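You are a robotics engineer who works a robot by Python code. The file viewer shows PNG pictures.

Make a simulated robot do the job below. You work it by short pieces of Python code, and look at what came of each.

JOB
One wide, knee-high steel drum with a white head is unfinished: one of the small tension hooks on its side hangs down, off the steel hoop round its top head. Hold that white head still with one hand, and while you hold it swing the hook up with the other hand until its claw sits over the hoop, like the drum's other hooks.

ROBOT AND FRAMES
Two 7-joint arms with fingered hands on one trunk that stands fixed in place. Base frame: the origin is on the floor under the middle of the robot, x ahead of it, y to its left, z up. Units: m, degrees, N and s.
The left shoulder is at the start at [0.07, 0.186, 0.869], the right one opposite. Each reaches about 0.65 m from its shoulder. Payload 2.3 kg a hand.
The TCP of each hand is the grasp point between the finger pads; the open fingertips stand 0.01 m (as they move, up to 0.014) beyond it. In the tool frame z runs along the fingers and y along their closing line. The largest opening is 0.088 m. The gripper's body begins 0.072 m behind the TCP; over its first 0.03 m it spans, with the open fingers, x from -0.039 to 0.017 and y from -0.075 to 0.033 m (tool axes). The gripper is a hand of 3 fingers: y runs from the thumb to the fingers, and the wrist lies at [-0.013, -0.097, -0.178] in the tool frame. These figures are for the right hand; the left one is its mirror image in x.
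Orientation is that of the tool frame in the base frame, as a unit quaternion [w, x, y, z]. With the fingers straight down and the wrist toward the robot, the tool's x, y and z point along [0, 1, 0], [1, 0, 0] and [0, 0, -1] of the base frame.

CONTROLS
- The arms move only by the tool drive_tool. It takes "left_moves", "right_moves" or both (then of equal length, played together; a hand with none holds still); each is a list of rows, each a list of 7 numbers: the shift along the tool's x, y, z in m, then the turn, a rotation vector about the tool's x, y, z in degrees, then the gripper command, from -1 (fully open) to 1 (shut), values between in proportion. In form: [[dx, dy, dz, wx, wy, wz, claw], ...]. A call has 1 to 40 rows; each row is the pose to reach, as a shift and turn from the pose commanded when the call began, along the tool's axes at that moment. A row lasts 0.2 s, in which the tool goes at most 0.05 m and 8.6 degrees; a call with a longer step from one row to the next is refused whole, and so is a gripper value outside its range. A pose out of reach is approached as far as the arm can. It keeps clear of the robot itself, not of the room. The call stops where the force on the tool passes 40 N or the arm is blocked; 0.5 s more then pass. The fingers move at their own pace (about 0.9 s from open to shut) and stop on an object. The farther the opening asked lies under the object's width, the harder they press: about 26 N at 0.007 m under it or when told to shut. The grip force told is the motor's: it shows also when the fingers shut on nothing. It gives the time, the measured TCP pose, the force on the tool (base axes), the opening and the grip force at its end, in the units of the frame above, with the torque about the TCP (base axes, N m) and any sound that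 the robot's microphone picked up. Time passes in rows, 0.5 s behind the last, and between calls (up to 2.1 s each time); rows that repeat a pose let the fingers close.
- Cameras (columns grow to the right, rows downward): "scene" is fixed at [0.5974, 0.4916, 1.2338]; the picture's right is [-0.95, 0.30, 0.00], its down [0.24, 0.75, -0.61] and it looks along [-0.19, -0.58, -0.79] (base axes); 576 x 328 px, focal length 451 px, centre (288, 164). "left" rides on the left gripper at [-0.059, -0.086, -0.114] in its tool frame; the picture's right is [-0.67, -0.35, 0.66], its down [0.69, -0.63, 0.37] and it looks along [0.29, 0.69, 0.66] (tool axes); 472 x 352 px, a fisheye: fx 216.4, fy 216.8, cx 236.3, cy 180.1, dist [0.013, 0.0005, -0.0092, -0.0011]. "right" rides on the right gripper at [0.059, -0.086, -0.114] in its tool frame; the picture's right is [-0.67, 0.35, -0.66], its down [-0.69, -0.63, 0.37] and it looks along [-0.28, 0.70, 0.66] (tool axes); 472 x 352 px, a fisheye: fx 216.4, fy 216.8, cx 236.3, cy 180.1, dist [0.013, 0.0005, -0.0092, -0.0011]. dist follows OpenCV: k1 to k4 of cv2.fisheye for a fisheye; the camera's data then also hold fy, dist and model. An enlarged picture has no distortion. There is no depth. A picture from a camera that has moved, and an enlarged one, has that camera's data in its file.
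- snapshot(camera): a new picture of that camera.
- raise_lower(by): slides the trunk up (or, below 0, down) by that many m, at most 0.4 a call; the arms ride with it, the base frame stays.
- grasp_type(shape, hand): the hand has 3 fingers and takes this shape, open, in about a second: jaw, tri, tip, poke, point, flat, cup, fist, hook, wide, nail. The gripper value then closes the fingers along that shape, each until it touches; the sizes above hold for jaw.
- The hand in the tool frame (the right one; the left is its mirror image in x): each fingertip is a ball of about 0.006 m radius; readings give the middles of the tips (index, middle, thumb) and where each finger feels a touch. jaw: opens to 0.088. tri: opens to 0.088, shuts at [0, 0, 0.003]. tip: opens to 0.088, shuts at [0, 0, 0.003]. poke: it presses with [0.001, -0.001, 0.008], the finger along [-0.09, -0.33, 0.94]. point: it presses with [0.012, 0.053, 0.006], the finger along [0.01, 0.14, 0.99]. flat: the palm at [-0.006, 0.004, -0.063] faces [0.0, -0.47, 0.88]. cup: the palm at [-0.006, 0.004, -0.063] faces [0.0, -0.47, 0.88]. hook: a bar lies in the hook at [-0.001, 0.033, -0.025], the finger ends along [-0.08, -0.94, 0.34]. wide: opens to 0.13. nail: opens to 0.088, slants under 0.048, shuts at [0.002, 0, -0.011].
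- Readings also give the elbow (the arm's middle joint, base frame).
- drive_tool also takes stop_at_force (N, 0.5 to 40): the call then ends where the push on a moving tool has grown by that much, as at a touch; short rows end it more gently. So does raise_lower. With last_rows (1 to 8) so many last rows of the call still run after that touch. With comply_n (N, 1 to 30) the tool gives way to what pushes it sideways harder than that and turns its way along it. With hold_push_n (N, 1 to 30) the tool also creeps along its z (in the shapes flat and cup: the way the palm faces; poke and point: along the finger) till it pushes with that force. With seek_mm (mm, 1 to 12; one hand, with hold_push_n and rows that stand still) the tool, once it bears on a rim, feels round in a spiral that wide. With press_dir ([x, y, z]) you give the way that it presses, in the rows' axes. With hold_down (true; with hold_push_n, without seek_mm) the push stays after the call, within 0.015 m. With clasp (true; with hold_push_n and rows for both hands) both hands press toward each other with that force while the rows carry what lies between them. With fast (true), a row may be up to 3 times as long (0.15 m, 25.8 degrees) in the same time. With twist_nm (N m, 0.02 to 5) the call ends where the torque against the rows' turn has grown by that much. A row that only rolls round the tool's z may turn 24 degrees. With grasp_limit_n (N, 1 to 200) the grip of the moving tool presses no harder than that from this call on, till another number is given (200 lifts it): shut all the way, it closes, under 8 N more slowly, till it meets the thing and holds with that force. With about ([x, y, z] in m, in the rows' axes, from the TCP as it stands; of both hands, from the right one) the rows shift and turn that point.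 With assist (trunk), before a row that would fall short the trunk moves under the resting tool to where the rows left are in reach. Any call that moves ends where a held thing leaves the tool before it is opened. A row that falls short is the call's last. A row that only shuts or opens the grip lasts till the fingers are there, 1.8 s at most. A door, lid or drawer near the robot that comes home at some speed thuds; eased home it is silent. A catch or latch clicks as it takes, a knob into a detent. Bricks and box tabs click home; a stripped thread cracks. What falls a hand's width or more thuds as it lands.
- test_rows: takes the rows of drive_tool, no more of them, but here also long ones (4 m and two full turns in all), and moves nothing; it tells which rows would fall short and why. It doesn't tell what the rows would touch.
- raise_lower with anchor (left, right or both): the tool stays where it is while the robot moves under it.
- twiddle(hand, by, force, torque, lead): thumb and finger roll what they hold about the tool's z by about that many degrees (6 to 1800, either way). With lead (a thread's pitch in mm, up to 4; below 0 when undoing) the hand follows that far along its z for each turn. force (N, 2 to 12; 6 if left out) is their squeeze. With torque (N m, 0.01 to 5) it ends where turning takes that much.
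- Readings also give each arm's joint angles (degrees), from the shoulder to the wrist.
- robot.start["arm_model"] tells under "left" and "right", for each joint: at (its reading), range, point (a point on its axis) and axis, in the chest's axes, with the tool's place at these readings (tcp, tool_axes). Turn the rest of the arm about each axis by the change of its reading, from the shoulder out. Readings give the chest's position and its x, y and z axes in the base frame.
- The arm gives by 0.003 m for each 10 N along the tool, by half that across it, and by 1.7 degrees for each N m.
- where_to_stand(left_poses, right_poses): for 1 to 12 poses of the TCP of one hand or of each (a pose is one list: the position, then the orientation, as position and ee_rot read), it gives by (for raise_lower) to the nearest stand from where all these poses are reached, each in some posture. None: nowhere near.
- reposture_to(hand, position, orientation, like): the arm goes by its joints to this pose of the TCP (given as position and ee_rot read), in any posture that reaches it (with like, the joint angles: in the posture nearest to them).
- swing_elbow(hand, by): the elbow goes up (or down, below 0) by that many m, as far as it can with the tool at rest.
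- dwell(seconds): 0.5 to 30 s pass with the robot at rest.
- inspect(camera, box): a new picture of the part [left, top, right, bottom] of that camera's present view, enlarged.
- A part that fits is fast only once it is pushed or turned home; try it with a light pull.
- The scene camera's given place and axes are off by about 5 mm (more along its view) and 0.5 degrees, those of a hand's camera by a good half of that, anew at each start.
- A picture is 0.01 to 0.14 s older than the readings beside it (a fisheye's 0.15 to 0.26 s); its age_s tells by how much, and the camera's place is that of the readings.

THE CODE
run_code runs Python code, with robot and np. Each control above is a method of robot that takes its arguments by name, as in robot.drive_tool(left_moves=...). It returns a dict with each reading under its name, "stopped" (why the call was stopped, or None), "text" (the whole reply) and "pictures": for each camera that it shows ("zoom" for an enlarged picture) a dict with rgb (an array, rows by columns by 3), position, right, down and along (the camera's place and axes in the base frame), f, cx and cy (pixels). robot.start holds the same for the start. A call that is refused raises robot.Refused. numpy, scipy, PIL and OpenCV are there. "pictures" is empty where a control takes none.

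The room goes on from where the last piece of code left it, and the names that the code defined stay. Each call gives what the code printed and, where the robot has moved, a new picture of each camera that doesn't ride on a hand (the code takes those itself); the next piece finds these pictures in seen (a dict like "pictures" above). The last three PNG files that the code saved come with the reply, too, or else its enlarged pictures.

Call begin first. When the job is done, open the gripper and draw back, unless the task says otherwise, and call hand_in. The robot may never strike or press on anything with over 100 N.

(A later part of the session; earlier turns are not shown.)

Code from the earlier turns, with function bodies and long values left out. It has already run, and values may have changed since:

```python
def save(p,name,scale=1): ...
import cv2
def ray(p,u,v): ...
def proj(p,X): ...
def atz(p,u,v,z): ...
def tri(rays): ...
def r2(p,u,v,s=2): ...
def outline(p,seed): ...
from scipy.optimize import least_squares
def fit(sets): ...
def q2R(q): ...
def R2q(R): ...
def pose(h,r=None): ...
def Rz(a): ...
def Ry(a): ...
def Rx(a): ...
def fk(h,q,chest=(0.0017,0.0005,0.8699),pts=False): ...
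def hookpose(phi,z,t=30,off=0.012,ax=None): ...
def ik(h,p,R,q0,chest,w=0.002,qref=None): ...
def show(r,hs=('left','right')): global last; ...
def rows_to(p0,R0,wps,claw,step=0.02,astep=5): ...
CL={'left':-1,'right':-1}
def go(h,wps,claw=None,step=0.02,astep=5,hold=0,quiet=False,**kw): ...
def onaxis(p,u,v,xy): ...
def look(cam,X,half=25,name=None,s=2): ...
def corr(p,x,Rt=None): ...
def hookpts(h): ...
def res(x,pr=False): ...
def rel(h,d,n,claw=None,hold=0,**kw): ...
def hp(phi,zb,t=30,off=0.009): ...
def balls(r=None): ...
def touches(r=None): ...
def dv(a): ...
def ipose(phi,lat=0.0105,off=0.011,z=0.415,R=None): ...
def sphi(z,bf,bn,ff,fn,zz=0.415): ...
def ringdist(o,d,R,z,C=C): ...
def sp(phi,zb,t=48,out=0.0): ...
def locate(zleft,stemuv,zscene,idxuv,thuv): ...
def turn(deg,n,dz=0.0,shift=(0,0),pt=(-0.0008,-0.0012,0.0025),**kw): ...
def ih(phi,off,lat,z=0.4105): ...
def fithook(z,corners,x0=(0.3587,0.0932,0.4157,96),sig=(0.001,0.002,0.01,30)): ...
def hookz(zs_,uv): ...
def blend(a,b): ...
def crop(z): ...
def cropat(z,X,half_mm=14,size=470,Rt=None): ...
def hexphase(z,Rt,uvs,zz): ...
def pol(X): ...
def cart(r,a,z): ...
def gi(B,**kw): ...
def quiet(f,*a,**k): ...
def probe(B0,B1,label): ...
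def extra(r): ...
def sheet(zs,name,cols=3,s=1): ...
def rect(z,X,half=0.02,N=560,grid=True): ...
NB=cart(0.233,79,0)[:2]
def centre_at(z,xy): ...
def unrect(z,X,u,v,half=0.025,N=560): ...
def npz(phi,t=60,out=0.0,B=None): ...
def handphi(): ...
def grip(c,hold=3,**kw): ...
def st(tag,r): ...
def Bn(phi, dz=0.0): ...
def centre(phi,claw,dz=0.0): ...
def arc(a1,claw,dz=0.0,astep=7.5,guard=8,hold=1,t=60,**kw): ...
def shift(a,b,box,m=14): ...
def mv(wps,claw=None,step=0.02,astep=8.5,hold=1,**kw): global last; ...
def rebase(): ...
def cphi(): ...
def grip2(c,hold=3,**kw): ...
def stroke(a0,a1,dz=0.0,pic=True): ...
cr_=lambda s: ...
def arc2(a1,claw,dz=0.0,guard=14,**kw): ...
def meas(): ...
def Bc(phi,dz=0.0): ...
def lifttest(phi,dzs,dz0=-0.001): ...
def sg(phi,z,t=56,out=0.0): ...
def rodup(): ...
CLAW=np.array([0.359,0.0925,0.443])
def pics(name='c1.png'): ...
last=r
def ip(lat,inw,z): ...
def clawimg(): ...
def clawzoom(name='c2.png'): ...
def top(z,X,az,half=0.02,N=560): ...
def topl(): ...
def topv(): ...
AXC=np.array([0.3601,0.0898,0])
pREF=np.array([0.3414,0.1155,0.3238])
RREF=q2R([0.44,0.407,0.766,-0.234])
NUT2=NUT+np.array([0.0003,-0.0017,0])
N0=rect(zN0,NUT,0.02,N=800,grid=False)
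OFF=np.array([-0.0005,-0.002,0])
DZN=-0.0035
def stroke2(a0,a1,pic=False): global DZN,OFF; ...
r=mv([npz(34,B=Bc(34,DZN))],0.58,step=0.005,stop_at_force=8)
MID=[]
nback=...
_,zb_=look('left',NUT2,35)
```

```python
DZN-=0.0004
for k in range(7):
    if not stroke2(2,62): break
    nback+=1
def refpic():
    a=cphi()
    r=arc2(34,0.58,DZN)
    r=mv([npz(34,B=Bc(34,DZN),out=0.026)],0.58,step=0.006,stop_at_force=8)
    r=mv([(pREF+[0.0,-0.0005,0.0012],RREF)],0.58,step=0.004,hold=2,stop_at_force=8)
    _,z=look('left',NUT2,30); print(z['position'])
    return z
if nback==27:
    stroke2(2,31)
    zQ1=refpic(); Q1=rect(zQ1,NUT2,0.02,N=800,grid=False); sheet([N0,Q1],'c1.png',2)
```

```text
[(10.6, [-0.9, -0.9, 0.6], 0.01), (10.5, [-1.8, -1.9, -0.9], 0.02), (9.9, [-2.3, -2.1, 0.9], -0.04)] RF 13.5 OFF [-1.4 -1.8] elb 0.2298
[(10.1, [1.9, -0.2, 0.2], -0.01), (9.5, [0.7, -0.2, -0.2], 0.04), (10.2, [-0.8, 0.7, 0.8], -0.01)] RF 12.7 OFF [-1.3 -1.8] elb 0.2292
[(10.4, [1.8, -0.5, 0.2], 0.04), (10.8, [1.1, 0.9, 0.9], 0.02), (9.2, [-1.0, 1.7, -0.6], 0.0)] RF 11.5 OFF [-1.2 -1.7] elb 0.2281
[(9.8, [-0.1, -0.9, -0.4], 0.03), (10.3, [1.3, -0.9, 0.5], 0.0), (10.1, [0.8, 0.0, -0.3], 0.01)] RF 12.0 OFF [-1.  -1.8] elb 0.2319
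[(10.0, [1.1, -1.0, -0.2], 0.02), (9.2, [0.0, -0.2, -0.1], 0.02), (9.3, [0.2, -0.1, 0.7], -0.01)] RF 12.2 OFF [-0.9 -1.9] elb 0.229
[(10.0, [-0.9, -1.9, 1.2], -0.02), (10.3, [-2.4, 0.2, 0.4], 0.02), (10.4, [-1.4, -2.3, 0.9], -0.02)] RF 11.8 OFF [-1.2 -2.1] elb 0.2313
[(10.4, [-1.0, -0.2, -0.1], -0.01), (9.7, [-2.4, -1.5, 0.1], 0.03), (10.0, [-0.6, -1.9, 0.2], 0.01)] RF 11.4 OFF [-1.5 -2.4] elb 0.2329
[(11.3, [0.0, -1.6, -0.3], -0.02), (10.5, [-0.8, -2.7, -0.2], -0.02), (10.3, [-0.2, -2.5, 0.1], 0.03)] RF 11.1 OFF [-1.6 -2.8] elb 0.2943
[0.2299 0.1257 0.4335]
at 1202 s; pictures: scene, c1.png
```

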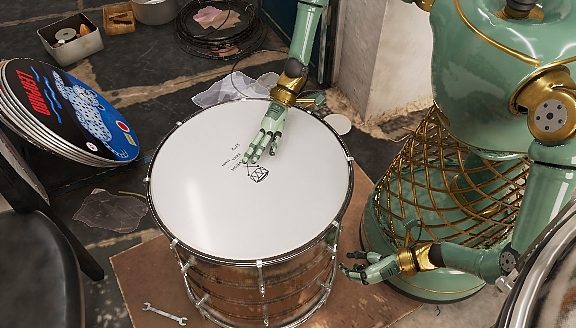

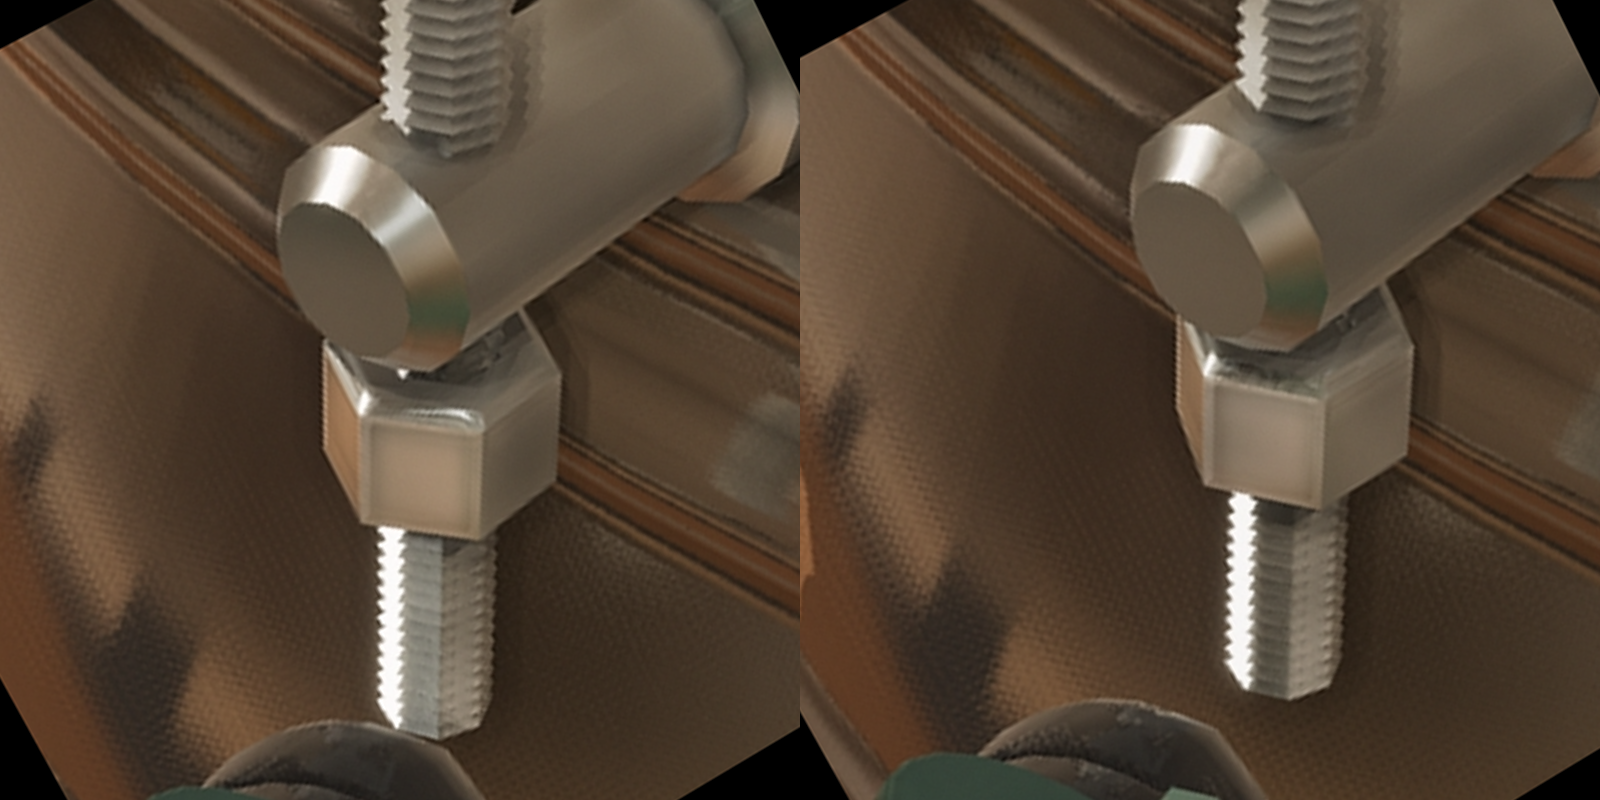

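```python
print(last['left_elbow'])
r=robot.swing_elbow(hand='left',by=0.03); print(r['left_elbow'],r['left_force'],r['left_joint angles']); extra(r); last=r
def nutcmp(Q):
    a=shift(N0,Q,(365,690,505,745),70); b=shift(N0,Q,(345,490,570,550),70); c=shift(N0,Q,(365,570,505,680),70); d=shift(N0,Q,(275,140,470,330),70)
    print('rodend',a,'nut',b,'thread',c,'post',d,'nut lower than at first by px',round(b[1]-a[1],2))
nutcmp(Q1)
# thread pitch in px below the nut
def pitch(Q,x0,x1,y0,y1):
    g=cv2.cvtColor(Q['rgb'],cv2.COLOR_RGB2GRAY).astype(float)[y0:y1,x0:x1].mean(1); g-=cv2.GaussianBlur(g[:,None],(1,31),8)[:,0]
    y=np.arange(y0,y1); best=max(np.arange(10,18,0.02),key=lambda p:abs((g*np.hanning(len(g))*np.exp(2j*np.pi*y/p)).sum()))
    return round(best,2)
print(pitch(N0,376,386,545,700),pitch(Q1,424,434,505,660))
```

```text
[0.1456, 0.308, 0.5767]
[0.2397, 0.2134, 0.6033] [-0.1, -0.1, -0.3] [53.6, 7.1, 6.9, 79.2, -21.8, 89.3, 59.4]
rodend (49.1, -39.2, 0.91) nut (50.2, -29.9, 0.91) thread (49.3, -41.5, 0.92) post (54.2, -21.9, 0.88) nut lower than at first by px 9.3
14.32 14.6
at 1204 s; pictures: scene
```

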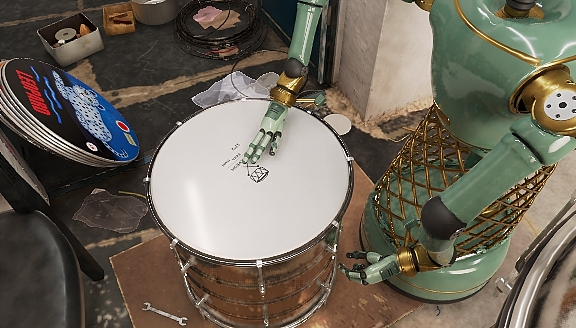

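```python
def tonut():
    r=mv([npz(34,B=Bc(34,DZN),out=0.026)],0.58,step=0.005,stop_at_force=8)
    r=mv([npz(34,B=Bc(34,DZN))],0.58,step=0.005,stop_at_force=8)
tonut()
ok=stroke2(26,62) and stroke2(2,62) and stroke2(2,35)
def refpic(off=(0.0,-0.001,0.0012)):
    r=arc2(34,0.58,DZN)
    r=mv([npz(34,B=Bc(34,DZN),out=0.026)],0.58,step=0.006,stop_at_force=8)
    r=mv([(pREF+np.array(off),RREF)],0.58,step=0.004,hold=2,stop_at_force=8)
    _,z=look('left',NUT2,30); print(z['position'],r['left_elbow'])
    return z
if ok:
    zQ2=refpic(); Q2=rect(zQ2,NUT2,0.02,N=800,grid=False); nutcmp(Q2); sheet([N0,Q2],'c1.png',2)
```

```text
[(10.3, [-1.5, -1.7, 0.5], 0.02), (9.8, [2.0, -1.0, 1.7], 0.01), (10.3, [-0.9, -1.2, -0.4], -0.01)] RF 13.1 OFF [-1.6 -3.1] elb 0.1689
[(10.4, [-0.6, -0.4, 0.3], 0.0), (9.4, [-0.7, 0.0, -0.7], 0.01), (10.7, [3.5, -1.2, 0.9], -0.01)] RF 13.2 OFF [-1.5 -3.2] elb 0.1722
[(9.6, [2.2, -0.5, 0.5], 0.01), (9.9, [1.9, -0.1, 0.1], 0.0), (9.4, [3.5, 1.2, 0.8], 0.01)] RF 11.3 OFF [-1.  -3.1] elb 0.1985
[0.2325 0.1238 0.4342] [0.245, 0.2139, 0.6017]
rodend (33.2, -57.3, 0.96) nut (34.1, -52.7, 0.91) thread (33.5, -58.1, 0.98) post (37.1, -31.9, 0.98) nut lower than at first by px 4.6
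at 1235 s; pictures: scene, c1.png
```

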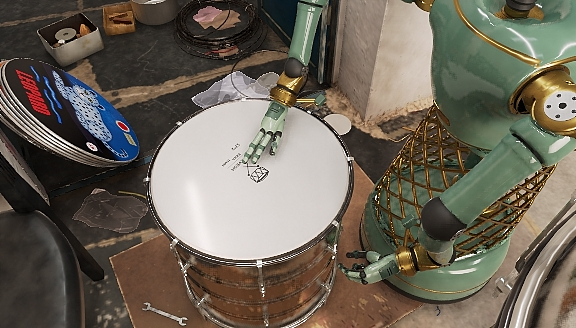

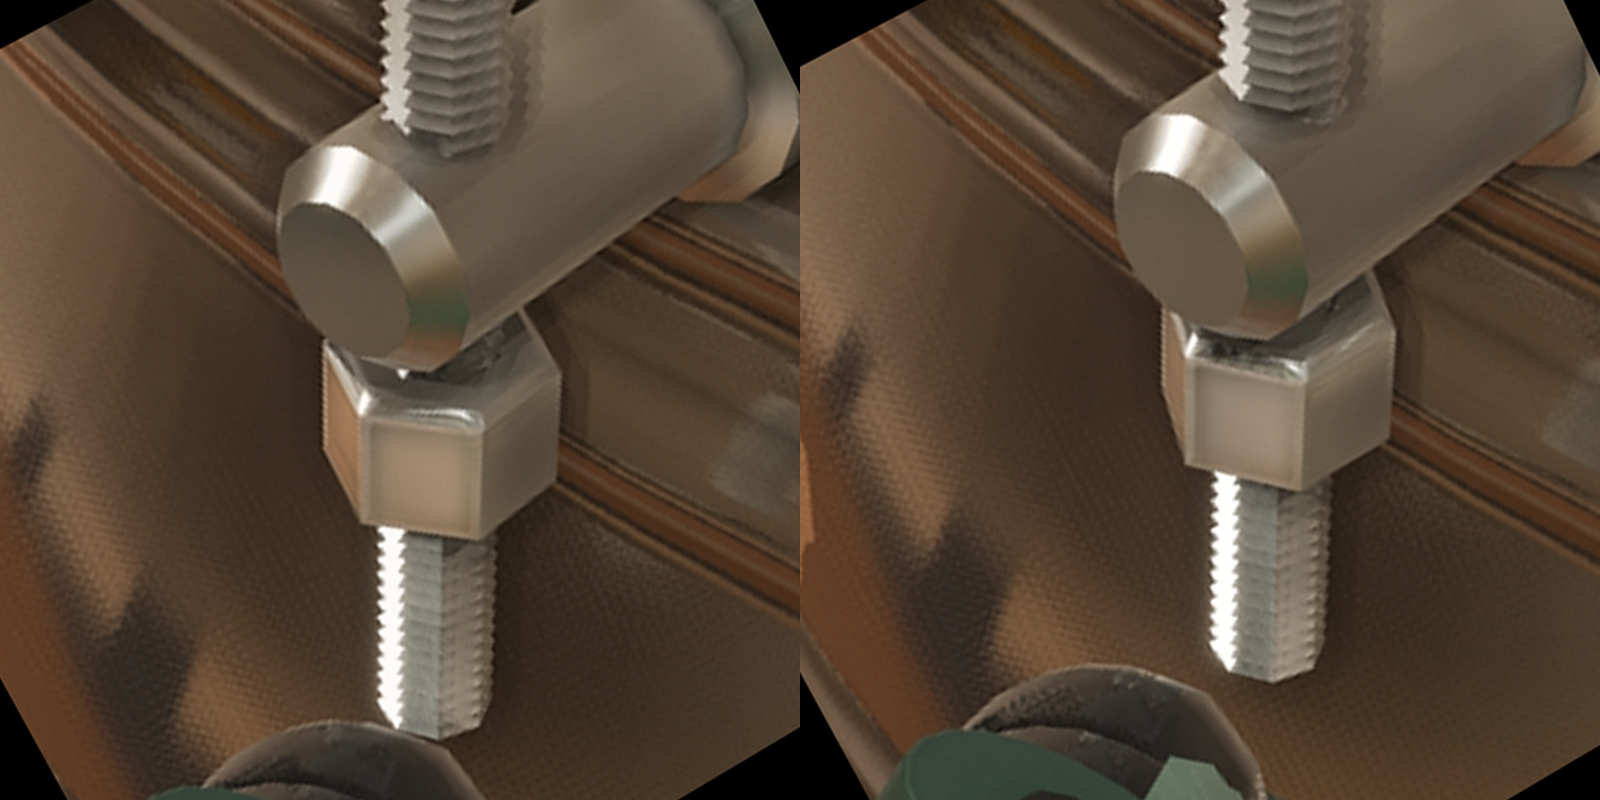

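```python
from scipy.ndimage import map_coordinates, gaussian_filter
def align(Q):
    A=cv2.cvtColor(N0['rgb'],cv2.COLOR_RGB2GRAY).astype(np.float32); B=cv2.cvtColor(Q['rgb'],cv2.COLOR_RGB2GRAY).astype(np.float32)
    a=shift(N0,Q,(365,690,505,745),75)
    mask=np.zeros(A.shape,bool); mask[565:742,372:500]=1; mask[715:,:392]=0
    yy,xx=np.nonzero(mask); A_=gaussian_filter(A,1); B_=gaussian_filter(B,1)
    def f(p):
        u=440+(xx-440)*p[2]+p[0]+p[4]*(yy-600); v=600+(yy-600)*p[3]+p[1]
        return map_coordinates(B_,[v,u],order=1)*p[5]+p[6]-A_[yy,xx]
    s=least_squares(f,[a[0],a[1]-1,1,1,0,1,0],loss='soft_l1',f_scale=8,x_scale=[1,1,.01,.01,.01,.1,10]); p=s.x
    Y,X_=np.mgrid[0:800,0:800]
    u=440+(X_-440)*p[2]+p[0]+p[4]*(Y-600); v=600+(Y-600)*p[3]+p[1]
    print('align',np.round(p,3))
    return {'rgb':cv2.remap(Q['rgb'],u.astype(np.float32),v.astype(np.float32),cv2.INTER_CUBIC)}
def edge_y(Q,xs,y0,slope,w=14):
    G=gaussian_filter(Q['rgb'].astype(float),(1.2,1.5,0)); out=[]
    for x in xs:
        yc=int(round(y0+slope*(x-xs[0]))); g=np.linalg.norm(G[yc-w+1:yc+w+1,x]-G[yc-w-1:yc+w-1,x],axis=1); k=g.argmax()
        if 0<k<len(g)-1: out.append((x,yc-w+k+0.5*(g[k-1]-g[k+1])/(g[k-1]-2*g[k]+g[k+1])))
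    out=np.array(out); c=np.polyfit(out[:,0],out[:,1],1); res=out[:,1]-np.polyval(c,out[:,0]); m=abs(res)<max(1,2*np.median(abs(res)))
    return np.polyfit(out[m,0],out[m,1],1),res[m].std()
QA=align(Q2); Q1A=align(Q1)
def show2(L,name):
    o=[]
    for q in L:
        im=cv2.resize(q['rgb'][380:760,300:590],None,fx=2,fy=2,interpolation=cv2.INTER_CUBIC)
        for y in range(0,760,40): im[y,::6]=(0,255,0)
        o.append({'rgb':im})
    sheet(o,name,len(o))
show2([N0,QA,Q1A],'c1.png')
for q in (N0,QA,Q1A):
    c,s=edge_y(q,np.arange(412,462,2),533,0.17); c2_,s2=edge_y(q,np.arange(505,545,2),526,-0.7)
    print('front y@437',round(np.polyval(c,437),2),'slope',round(c[0],3),round(s,2),' right y@525',round(np.polyval(c2_,525),2),round(c2_[0],3),round(s2,2))
```

```text
align [ 34.471 -58.183   1.017   1.004  -0.009   0.972   3.044]
align [ 51.023 -41.97    1.031   1.018  -0.01    0.944  15.113]
front y@437 534.01 slope 0.143 0.14  right y@525 504.27 -0.786 0.7
front y@437 543.29 slope 0.24 0.17  right y@525 513.45 -0.576 0.25
front y@437 546.16 slope 0.21 0.13  right y@525 516.47 -0.629 0.17
at 1235 s; pictures: c1.png
```

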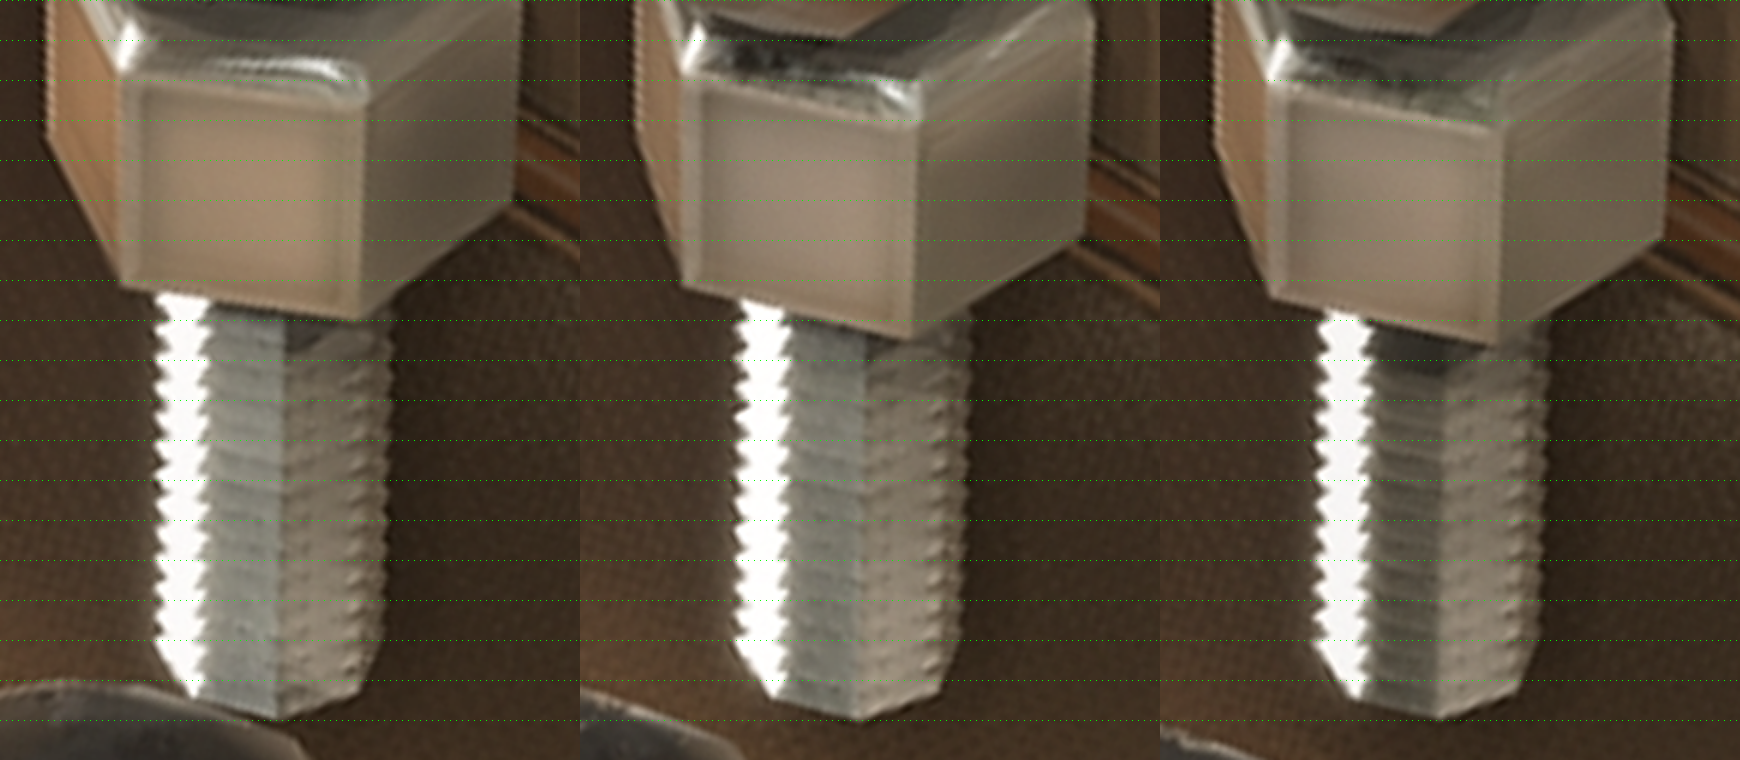

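```python
DZN=min(DZN,0.0005); print(DZN)
tonut()
ok=stroke2(24,62) and stroke2(2,62) and stroke2(2,38)
def evalnut(z):
    Q=rect(z,NUT2,0.02,N=800,grid=False); q=align(Q)
    c,s=edge_y(q,np.arange(412,462,2),533,0.17); c2_,s2=edge_y(q,np.arange(505,545,2),526,-0.7)
    th=(np.degrees(np.arctan(c[0]/0.65))+60-np.degrees(np.arctan(-c2_[0]/0.65)))/2
    rem=(np.polyval(c,440)-534.44-(5/np.cos(np.radians(th))-5.10)*13.3)/14.6
    print('theta',round(th,1),'(11.5 at first) remainder mm',round(rem,3),'y440',round(np.polyval(c,440),2),c[0],c2_[0]); return Q,q
if ok:
    zQ3=refpic((-0.001,0.0,0.0)); Q3,q3=evalnut(zQ3); show2([N0,q3],'c2.png'); sheet([N0,Q3],'c1.png',2)
```

```text
0.0005
[(10.4, [1.2, -0.6, -0.6], -0.01), (10.1, [2.1, 0.0, 0.4], -0.01), (11.4, [1.3, 2.5, 0.5], 0.04)] RF 11.9 OFF [-0.7 -3. ] elb 0.1722
[(9.5, [1.1, -1.4, 0.8], 0.01), (9.7, [-1.2, -0.7, -0.2], 0.02), (11.2, [-2.3, -0.2, 0.1], 0.02)] RF 11.7 OFF [-0.8 -3.2] elb 0.1717
[(10.4, [2.2, 0.1, 0.2], 0.0), (11.9, [2.6, -0.8, -0.1], 0.01), (9.9, [-0.5, 1.3, 0.5], 0.03)] RF 11.3 OFF [-0.5 -3.1] elb 0.1986
[0.2308 0.1273 0.4319] [0.2352, 0.2136, 0.6031]
align [  3.292 -26.212   1.008   1.011   0.001   0.979  -6.502]
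theta 12.8 (11.5 at first) remainder mm -0.07 y440 533.76 0.16122307595062532 -0.7326112929683172
at 1268 s; pictures: scene, c2.png, c1.png
```

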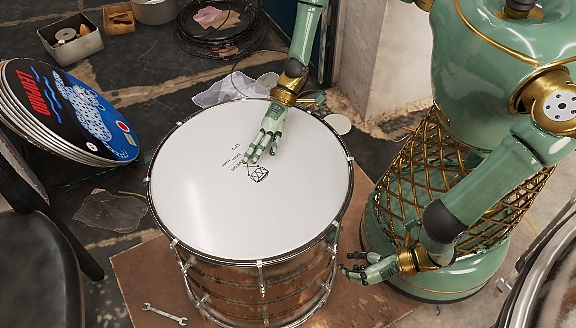

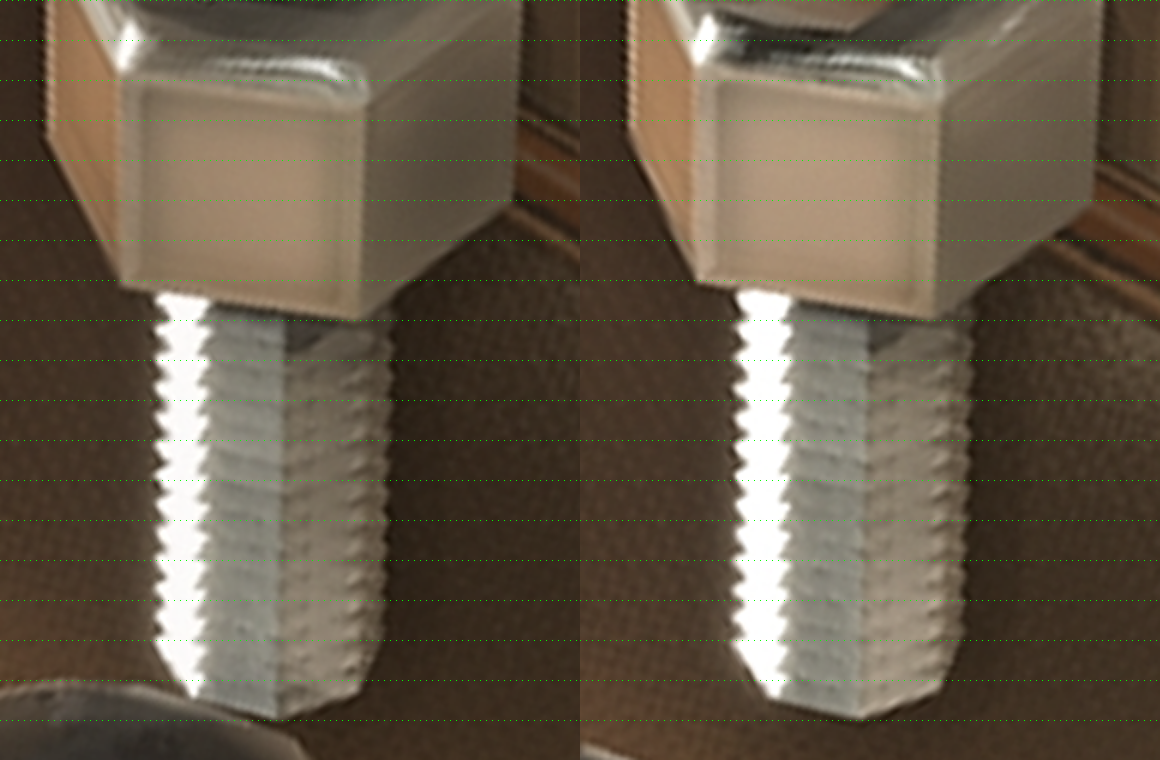

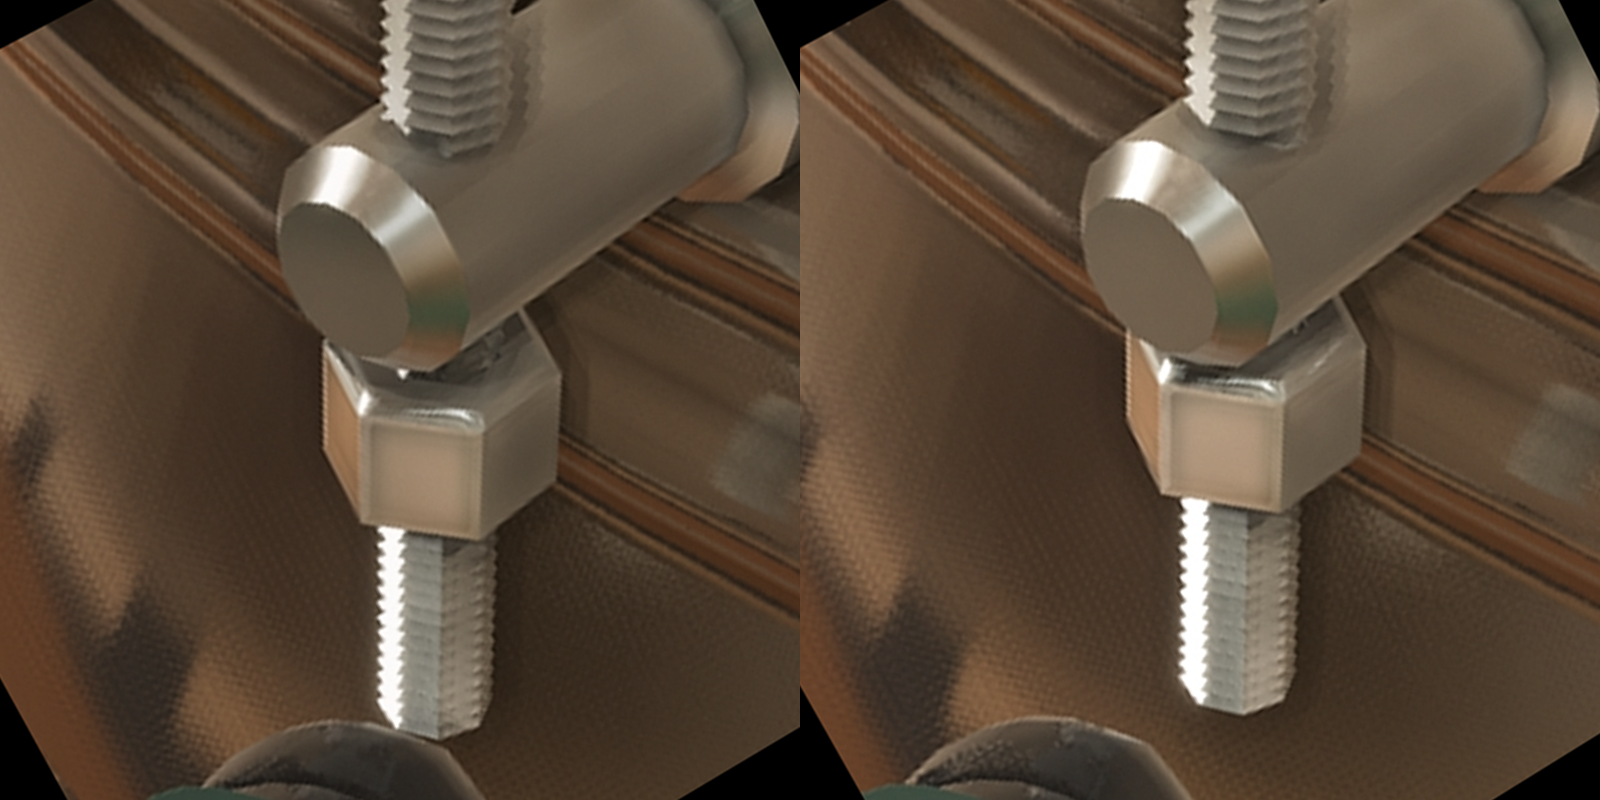

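```python
r=mv([npz(30,t=58,B=AXC+[0,0,0.33],out=0.045),npz(26,t=56,B=AXC+[0,0,0.36],out=0.055)],0.58,step=0.01,hold=2,stop_at_force=8); st('away',r); print(r['left_elbow'])
p,zb_=look('left',CLAW,40); _,zn3=look('left',np.r_[NB,0.44],20)
_,zs3=look('scene',[0.359,0.0925,0.385],30)
sheet([rect(zb_,CLAW,0.025),topv(),rect(zs3,[0.359,0.0925,0.385],0.05,grid=False)],'c1.png',3); save(p,'a0.png',2)
```

```text
away phi 26.3 stop None F [0.2, 0.5, -1.1] Tz 0.01 w 0.0179 mid [336.3 141.2 358.3] touch [None, None, None] RF 11.8
[0.2656, 0.2362, 0.6443]
at 1270 s; pictures: scene, c1.png, a0.png
```

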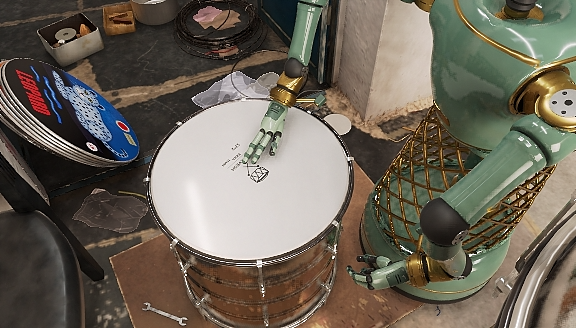

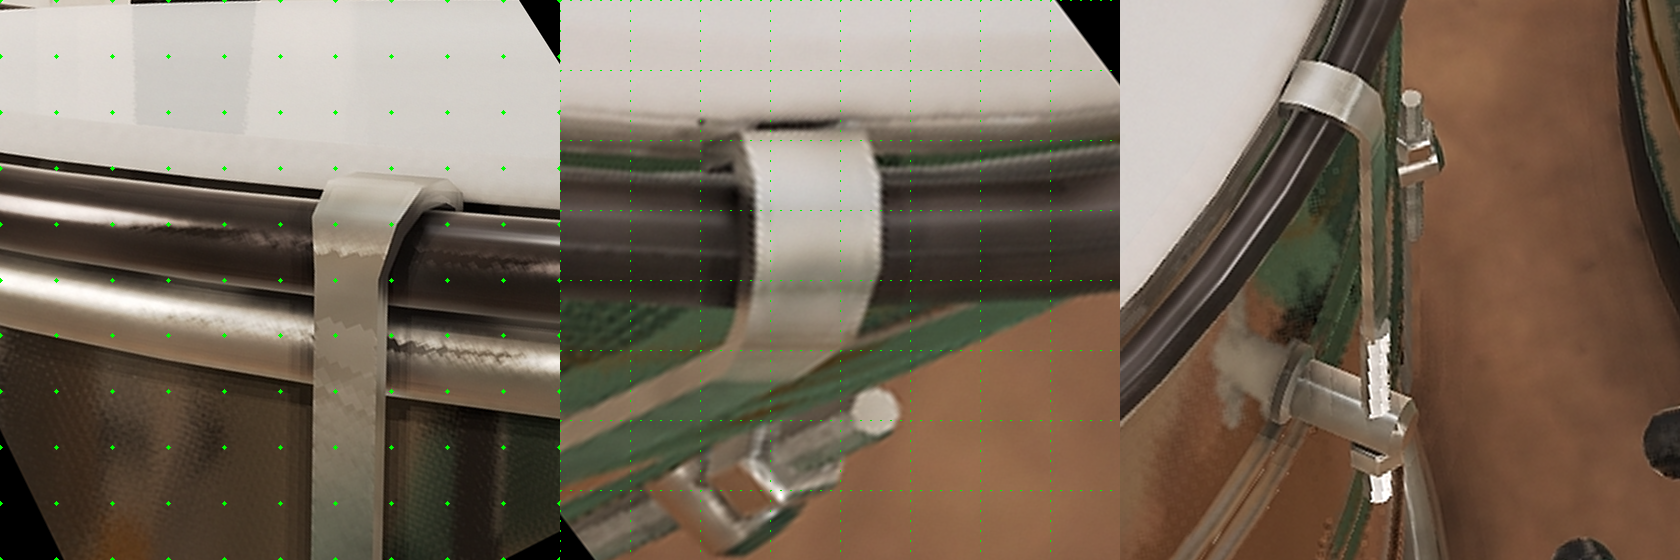

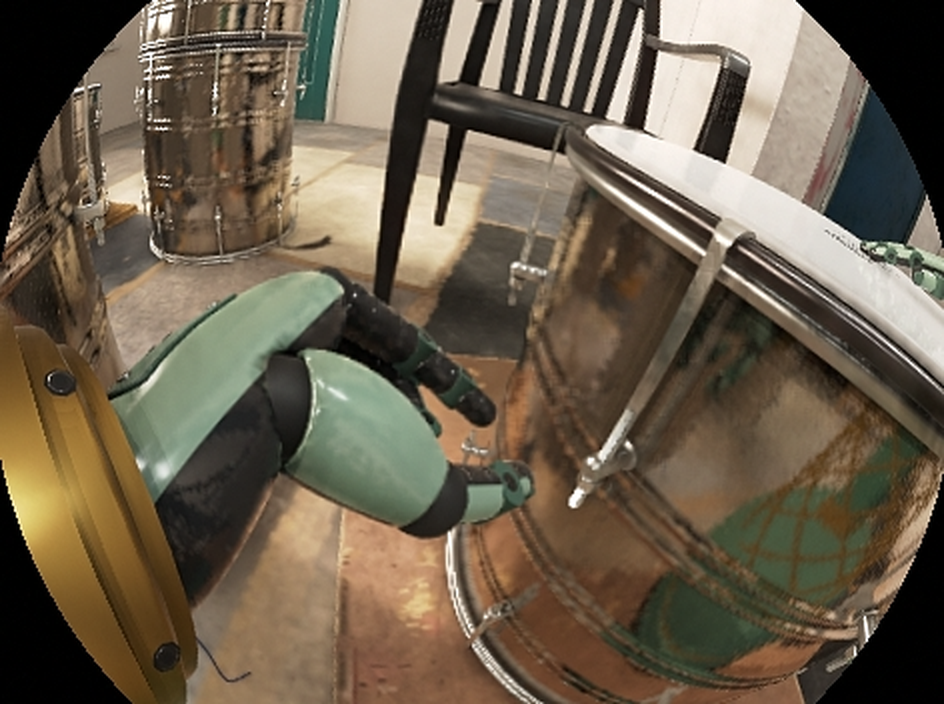

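```python
print(CL)
r=rel('right',[0,0,0.04],8,hold=1); extra(r)
r=robot.raise_lower(by=0.13); show(r); extra(r)
r=robot.drive_tool(left_moves=[[0,0,0,0,0,0,-1]]*5,right_moves=[[0,0,0,0,0,0,-1]]*5); show(r); extra(r)
r=robot.dwell(seconds=3); extra(r)
_,zs3=look('scene',[0.359,0.0925,0.385],30); _,zs4=look('scene',np.r_[cart(0.233,34,0)[:2],0.385],30)
sheet([topv(),rect(zs3,[0.359,0.0925,0.385],0.055,grid=False),rect(zs4,np.r_[cart(0.233,34,0)[:2],0.385],0.055,grid=False)],'c1.png',3)
now=robot.snapshot(camera='scene')['pictures']['scene']; S00=robot.start['pictures']['scene']
sheet([S00,now],'c2.png',1,1.6)
```

```text
{'left': 0.58, 'right': -1}
t 1272.5 stopped None
right p [0.4322, -0.171, 0.4441] q [0.05, 0.422, 0.899, 0.108] F [0.3, 0.2, -0.4] T [-0.01, -0.02, -0.02] w 0.0804 g 0.1 elb [0.2351, -0.3469, 0.7632] j [100.  47.  30.  99. -65.  16. -20.]
[[0.0103, 0.0818, -0.02], [-0.0086, 0.0897, -0.0152], [0.0343, 0.0475, -0.0403]] rightF [0.3, 0.2, -0.4]
t 1274.7 stopped None
left p [0.3377, 0.1425, 0.4892] q [0.397, 0.464, 0.751, -0.249] F [-0.5, -0.1, 0.5] T [0.0, -0.04, -0.01] w 0.0179 g 0.1 elb [0.2682, 0.2314, 0.7715] j [ 66.  12.  -2.  96. -31.  92.  58.]
right p [0.4317, -0.1716, 0.5729] q [0.05, 0.422, 0.899, 0.11] F [0.0, 0.2, 0.1] T [0.03, 0.0, 0.0] w 0.0804 g 0.0 elb [0.2313, -0.3497, 0.8901] j [100.  48.  30.  99. -64.  15. -21.]
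t 1281.3 stopped None
left p [0.3349, 0.1447, 0.4903] q [0.397, 0.465, 0.751, -0.249] F [0.3, 0.0, -0.4] T [0.0, 0.0, -0.03] w 0.0828 g 0.1 elb [0.2682, 0.2314, 0.7715] j [ 66.  12.  -2.  96. -31.  92.  58.]
right p [0.4293, -0.1701, 0.5726] q [0.049, 0.422, 0.899, 0.109] F [0.1, -0.1, -0.5] T [0.0, -0.02, 0.0] w 0.0804 g 0.1 elb [0.2353, -0.348, 0.8913] j [100.  48.  30. 100. -64.  16. -21.]
at 1284 s; pictures: scene, c1.png, c2.png
```

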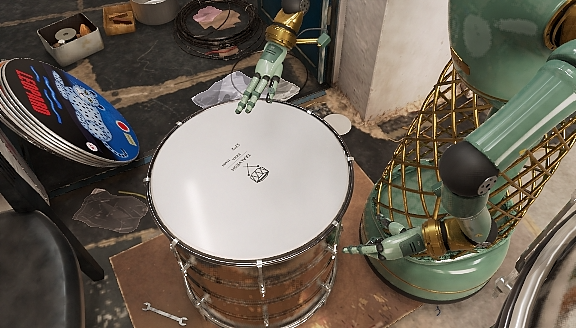

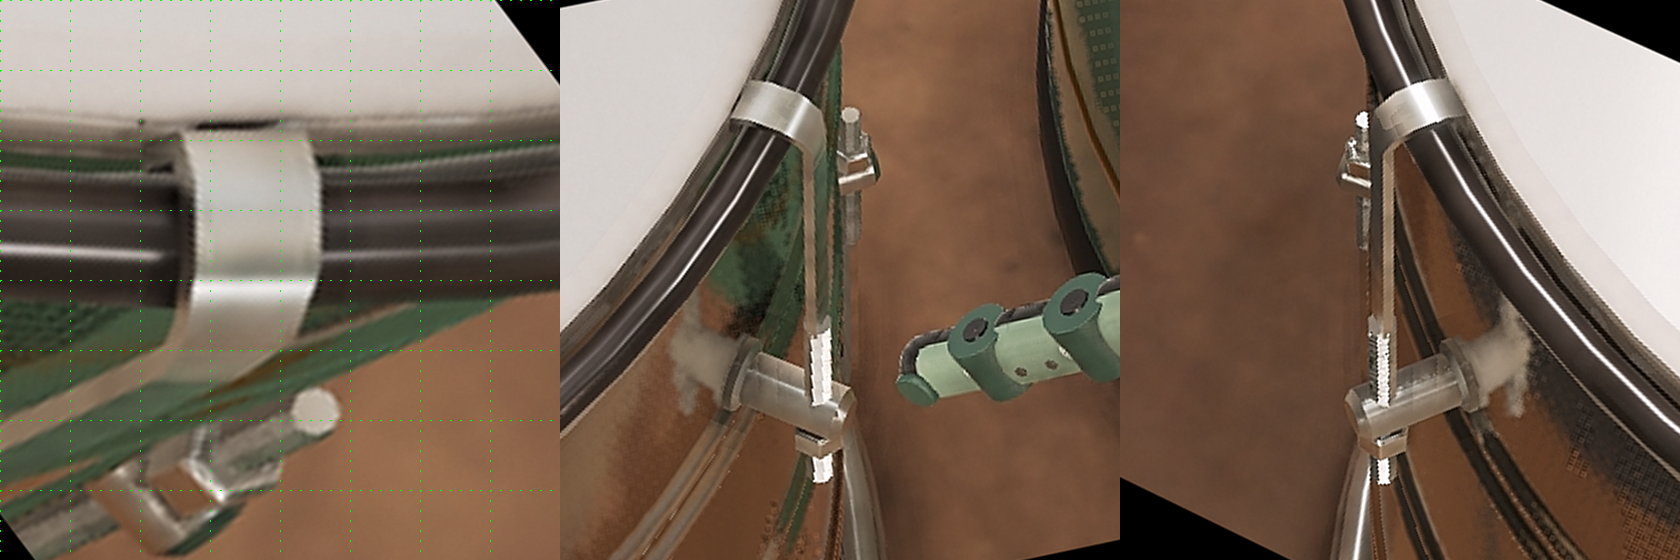

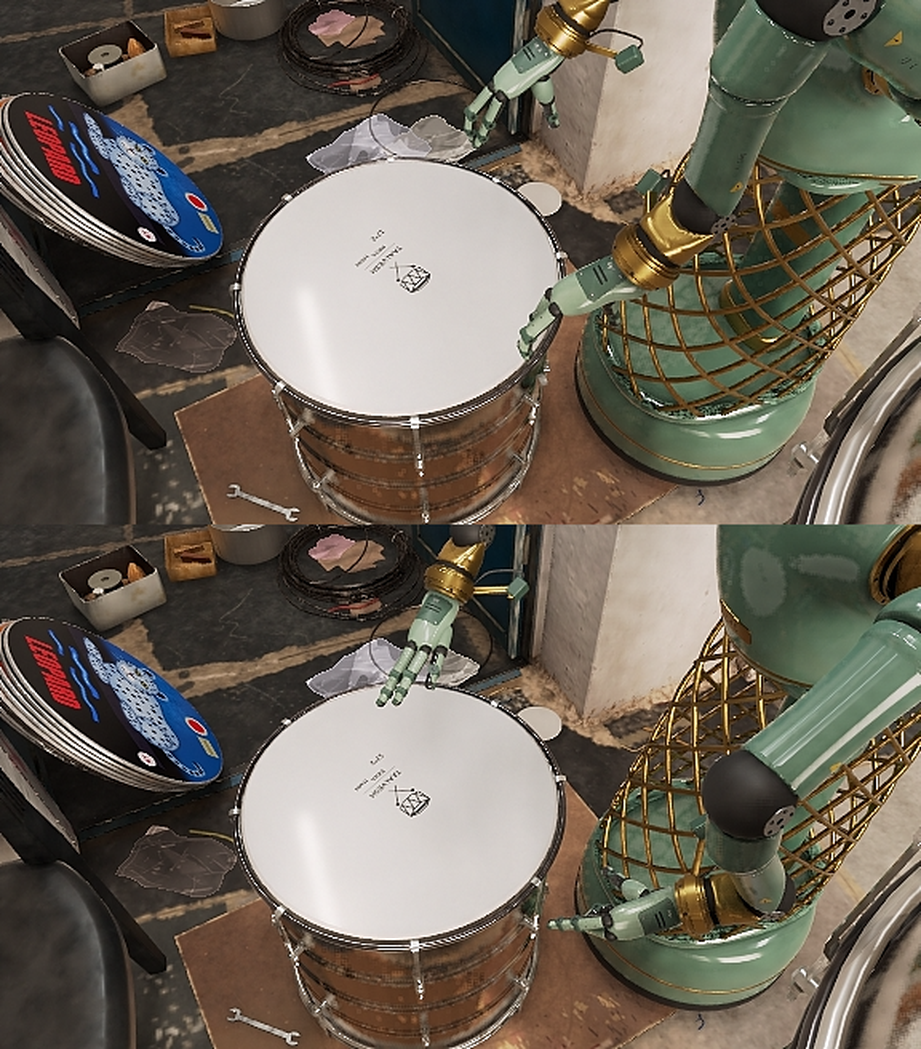

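```python
r=robot.raise_lower(by=0.09); show(r); extra(r)
_,zs3=look('scene',[0.359,0.0925,0.385],30); _,zs4=look('scene',np.r_[cart(0.233,34,0)[:2],0.385],30)
sheet([topv(),rect(zs3,[0.359,0.0925,0.385],0.055,grid=False),rect(zs4,np.r_[cart(0.233,34,0)[:2],0.385],0.055,grid=False)],'c1.png',3)
now=robot.snapshot(camera='scene')['pictures']['scene']
print('logo shift px',shift(S00,now,(218,140,272,188),6),'stack shift px',shift(S00,now,(500,275,560,320),6))
```

```text
t 1286.0 stopped None
left p [0.3349, 0.1432, 0.5797] q [0.396, 0.466, 0.751, -0.25] F [0.2, 0.2, -0.4] T [-0.02, -0.05, 0.01] w 0.0828 g 0.1 elb [0.2643, 0.2298, 0.8626] j [ 66.  11.  -2.  96. -31.  92.  58.]
right p [0.432, -0.1692, 0.662] q [0.05, 0.422, 0.899, 0.11] F [0.6, -0.5, -0.3] T [0.02, 0.02, 0.04] w 0.0804 g 0.1 elb [0.2331, -0.3458, 0.9817] j [ 99.  48.  30.  99. -64.  16. -21.]
logo shift px (-0.4, -0.3, 0.63) stack shift px (-0.0, -0.0, 1.0)
at 1286 s; pictures: scene, c1.png
```

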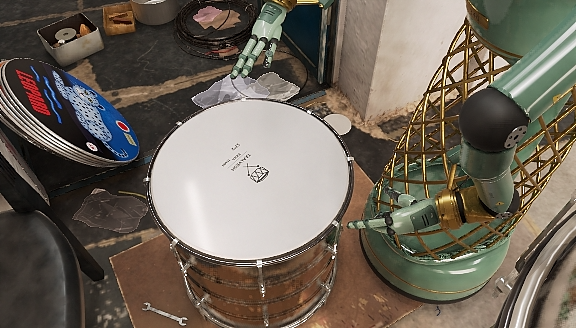

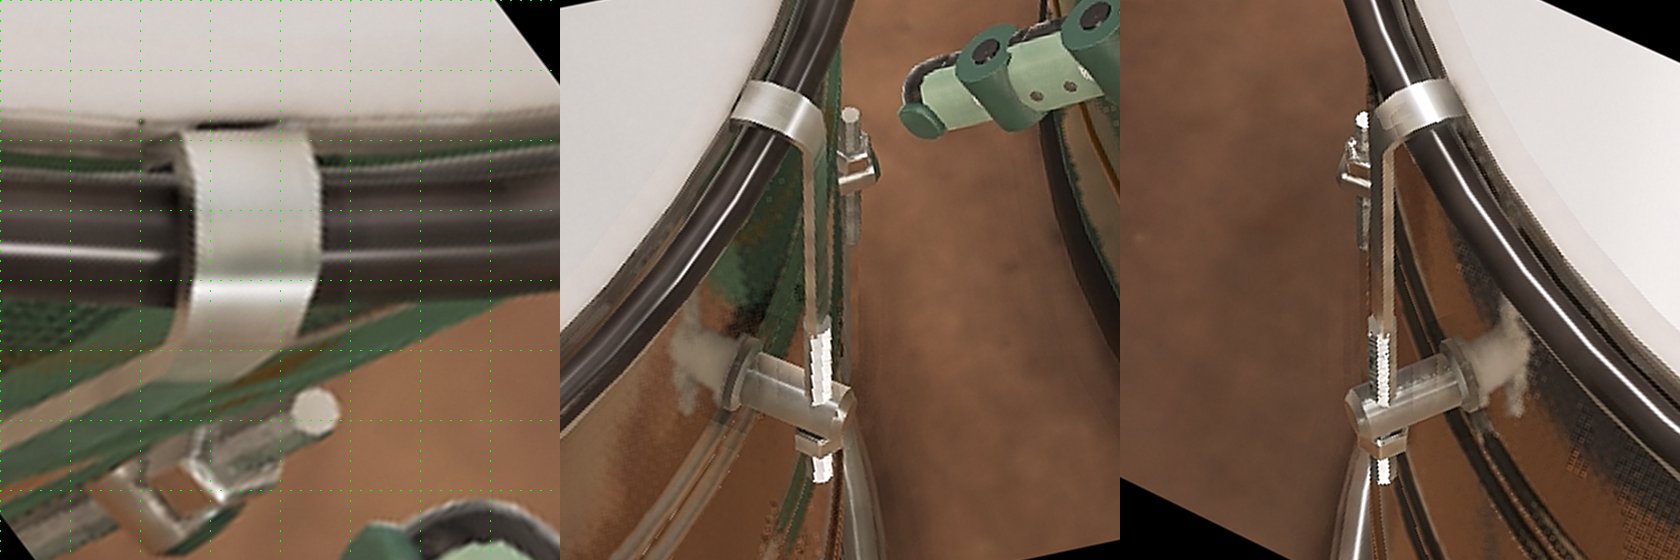

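Request:
hand_in()

```text
Handed in.
```

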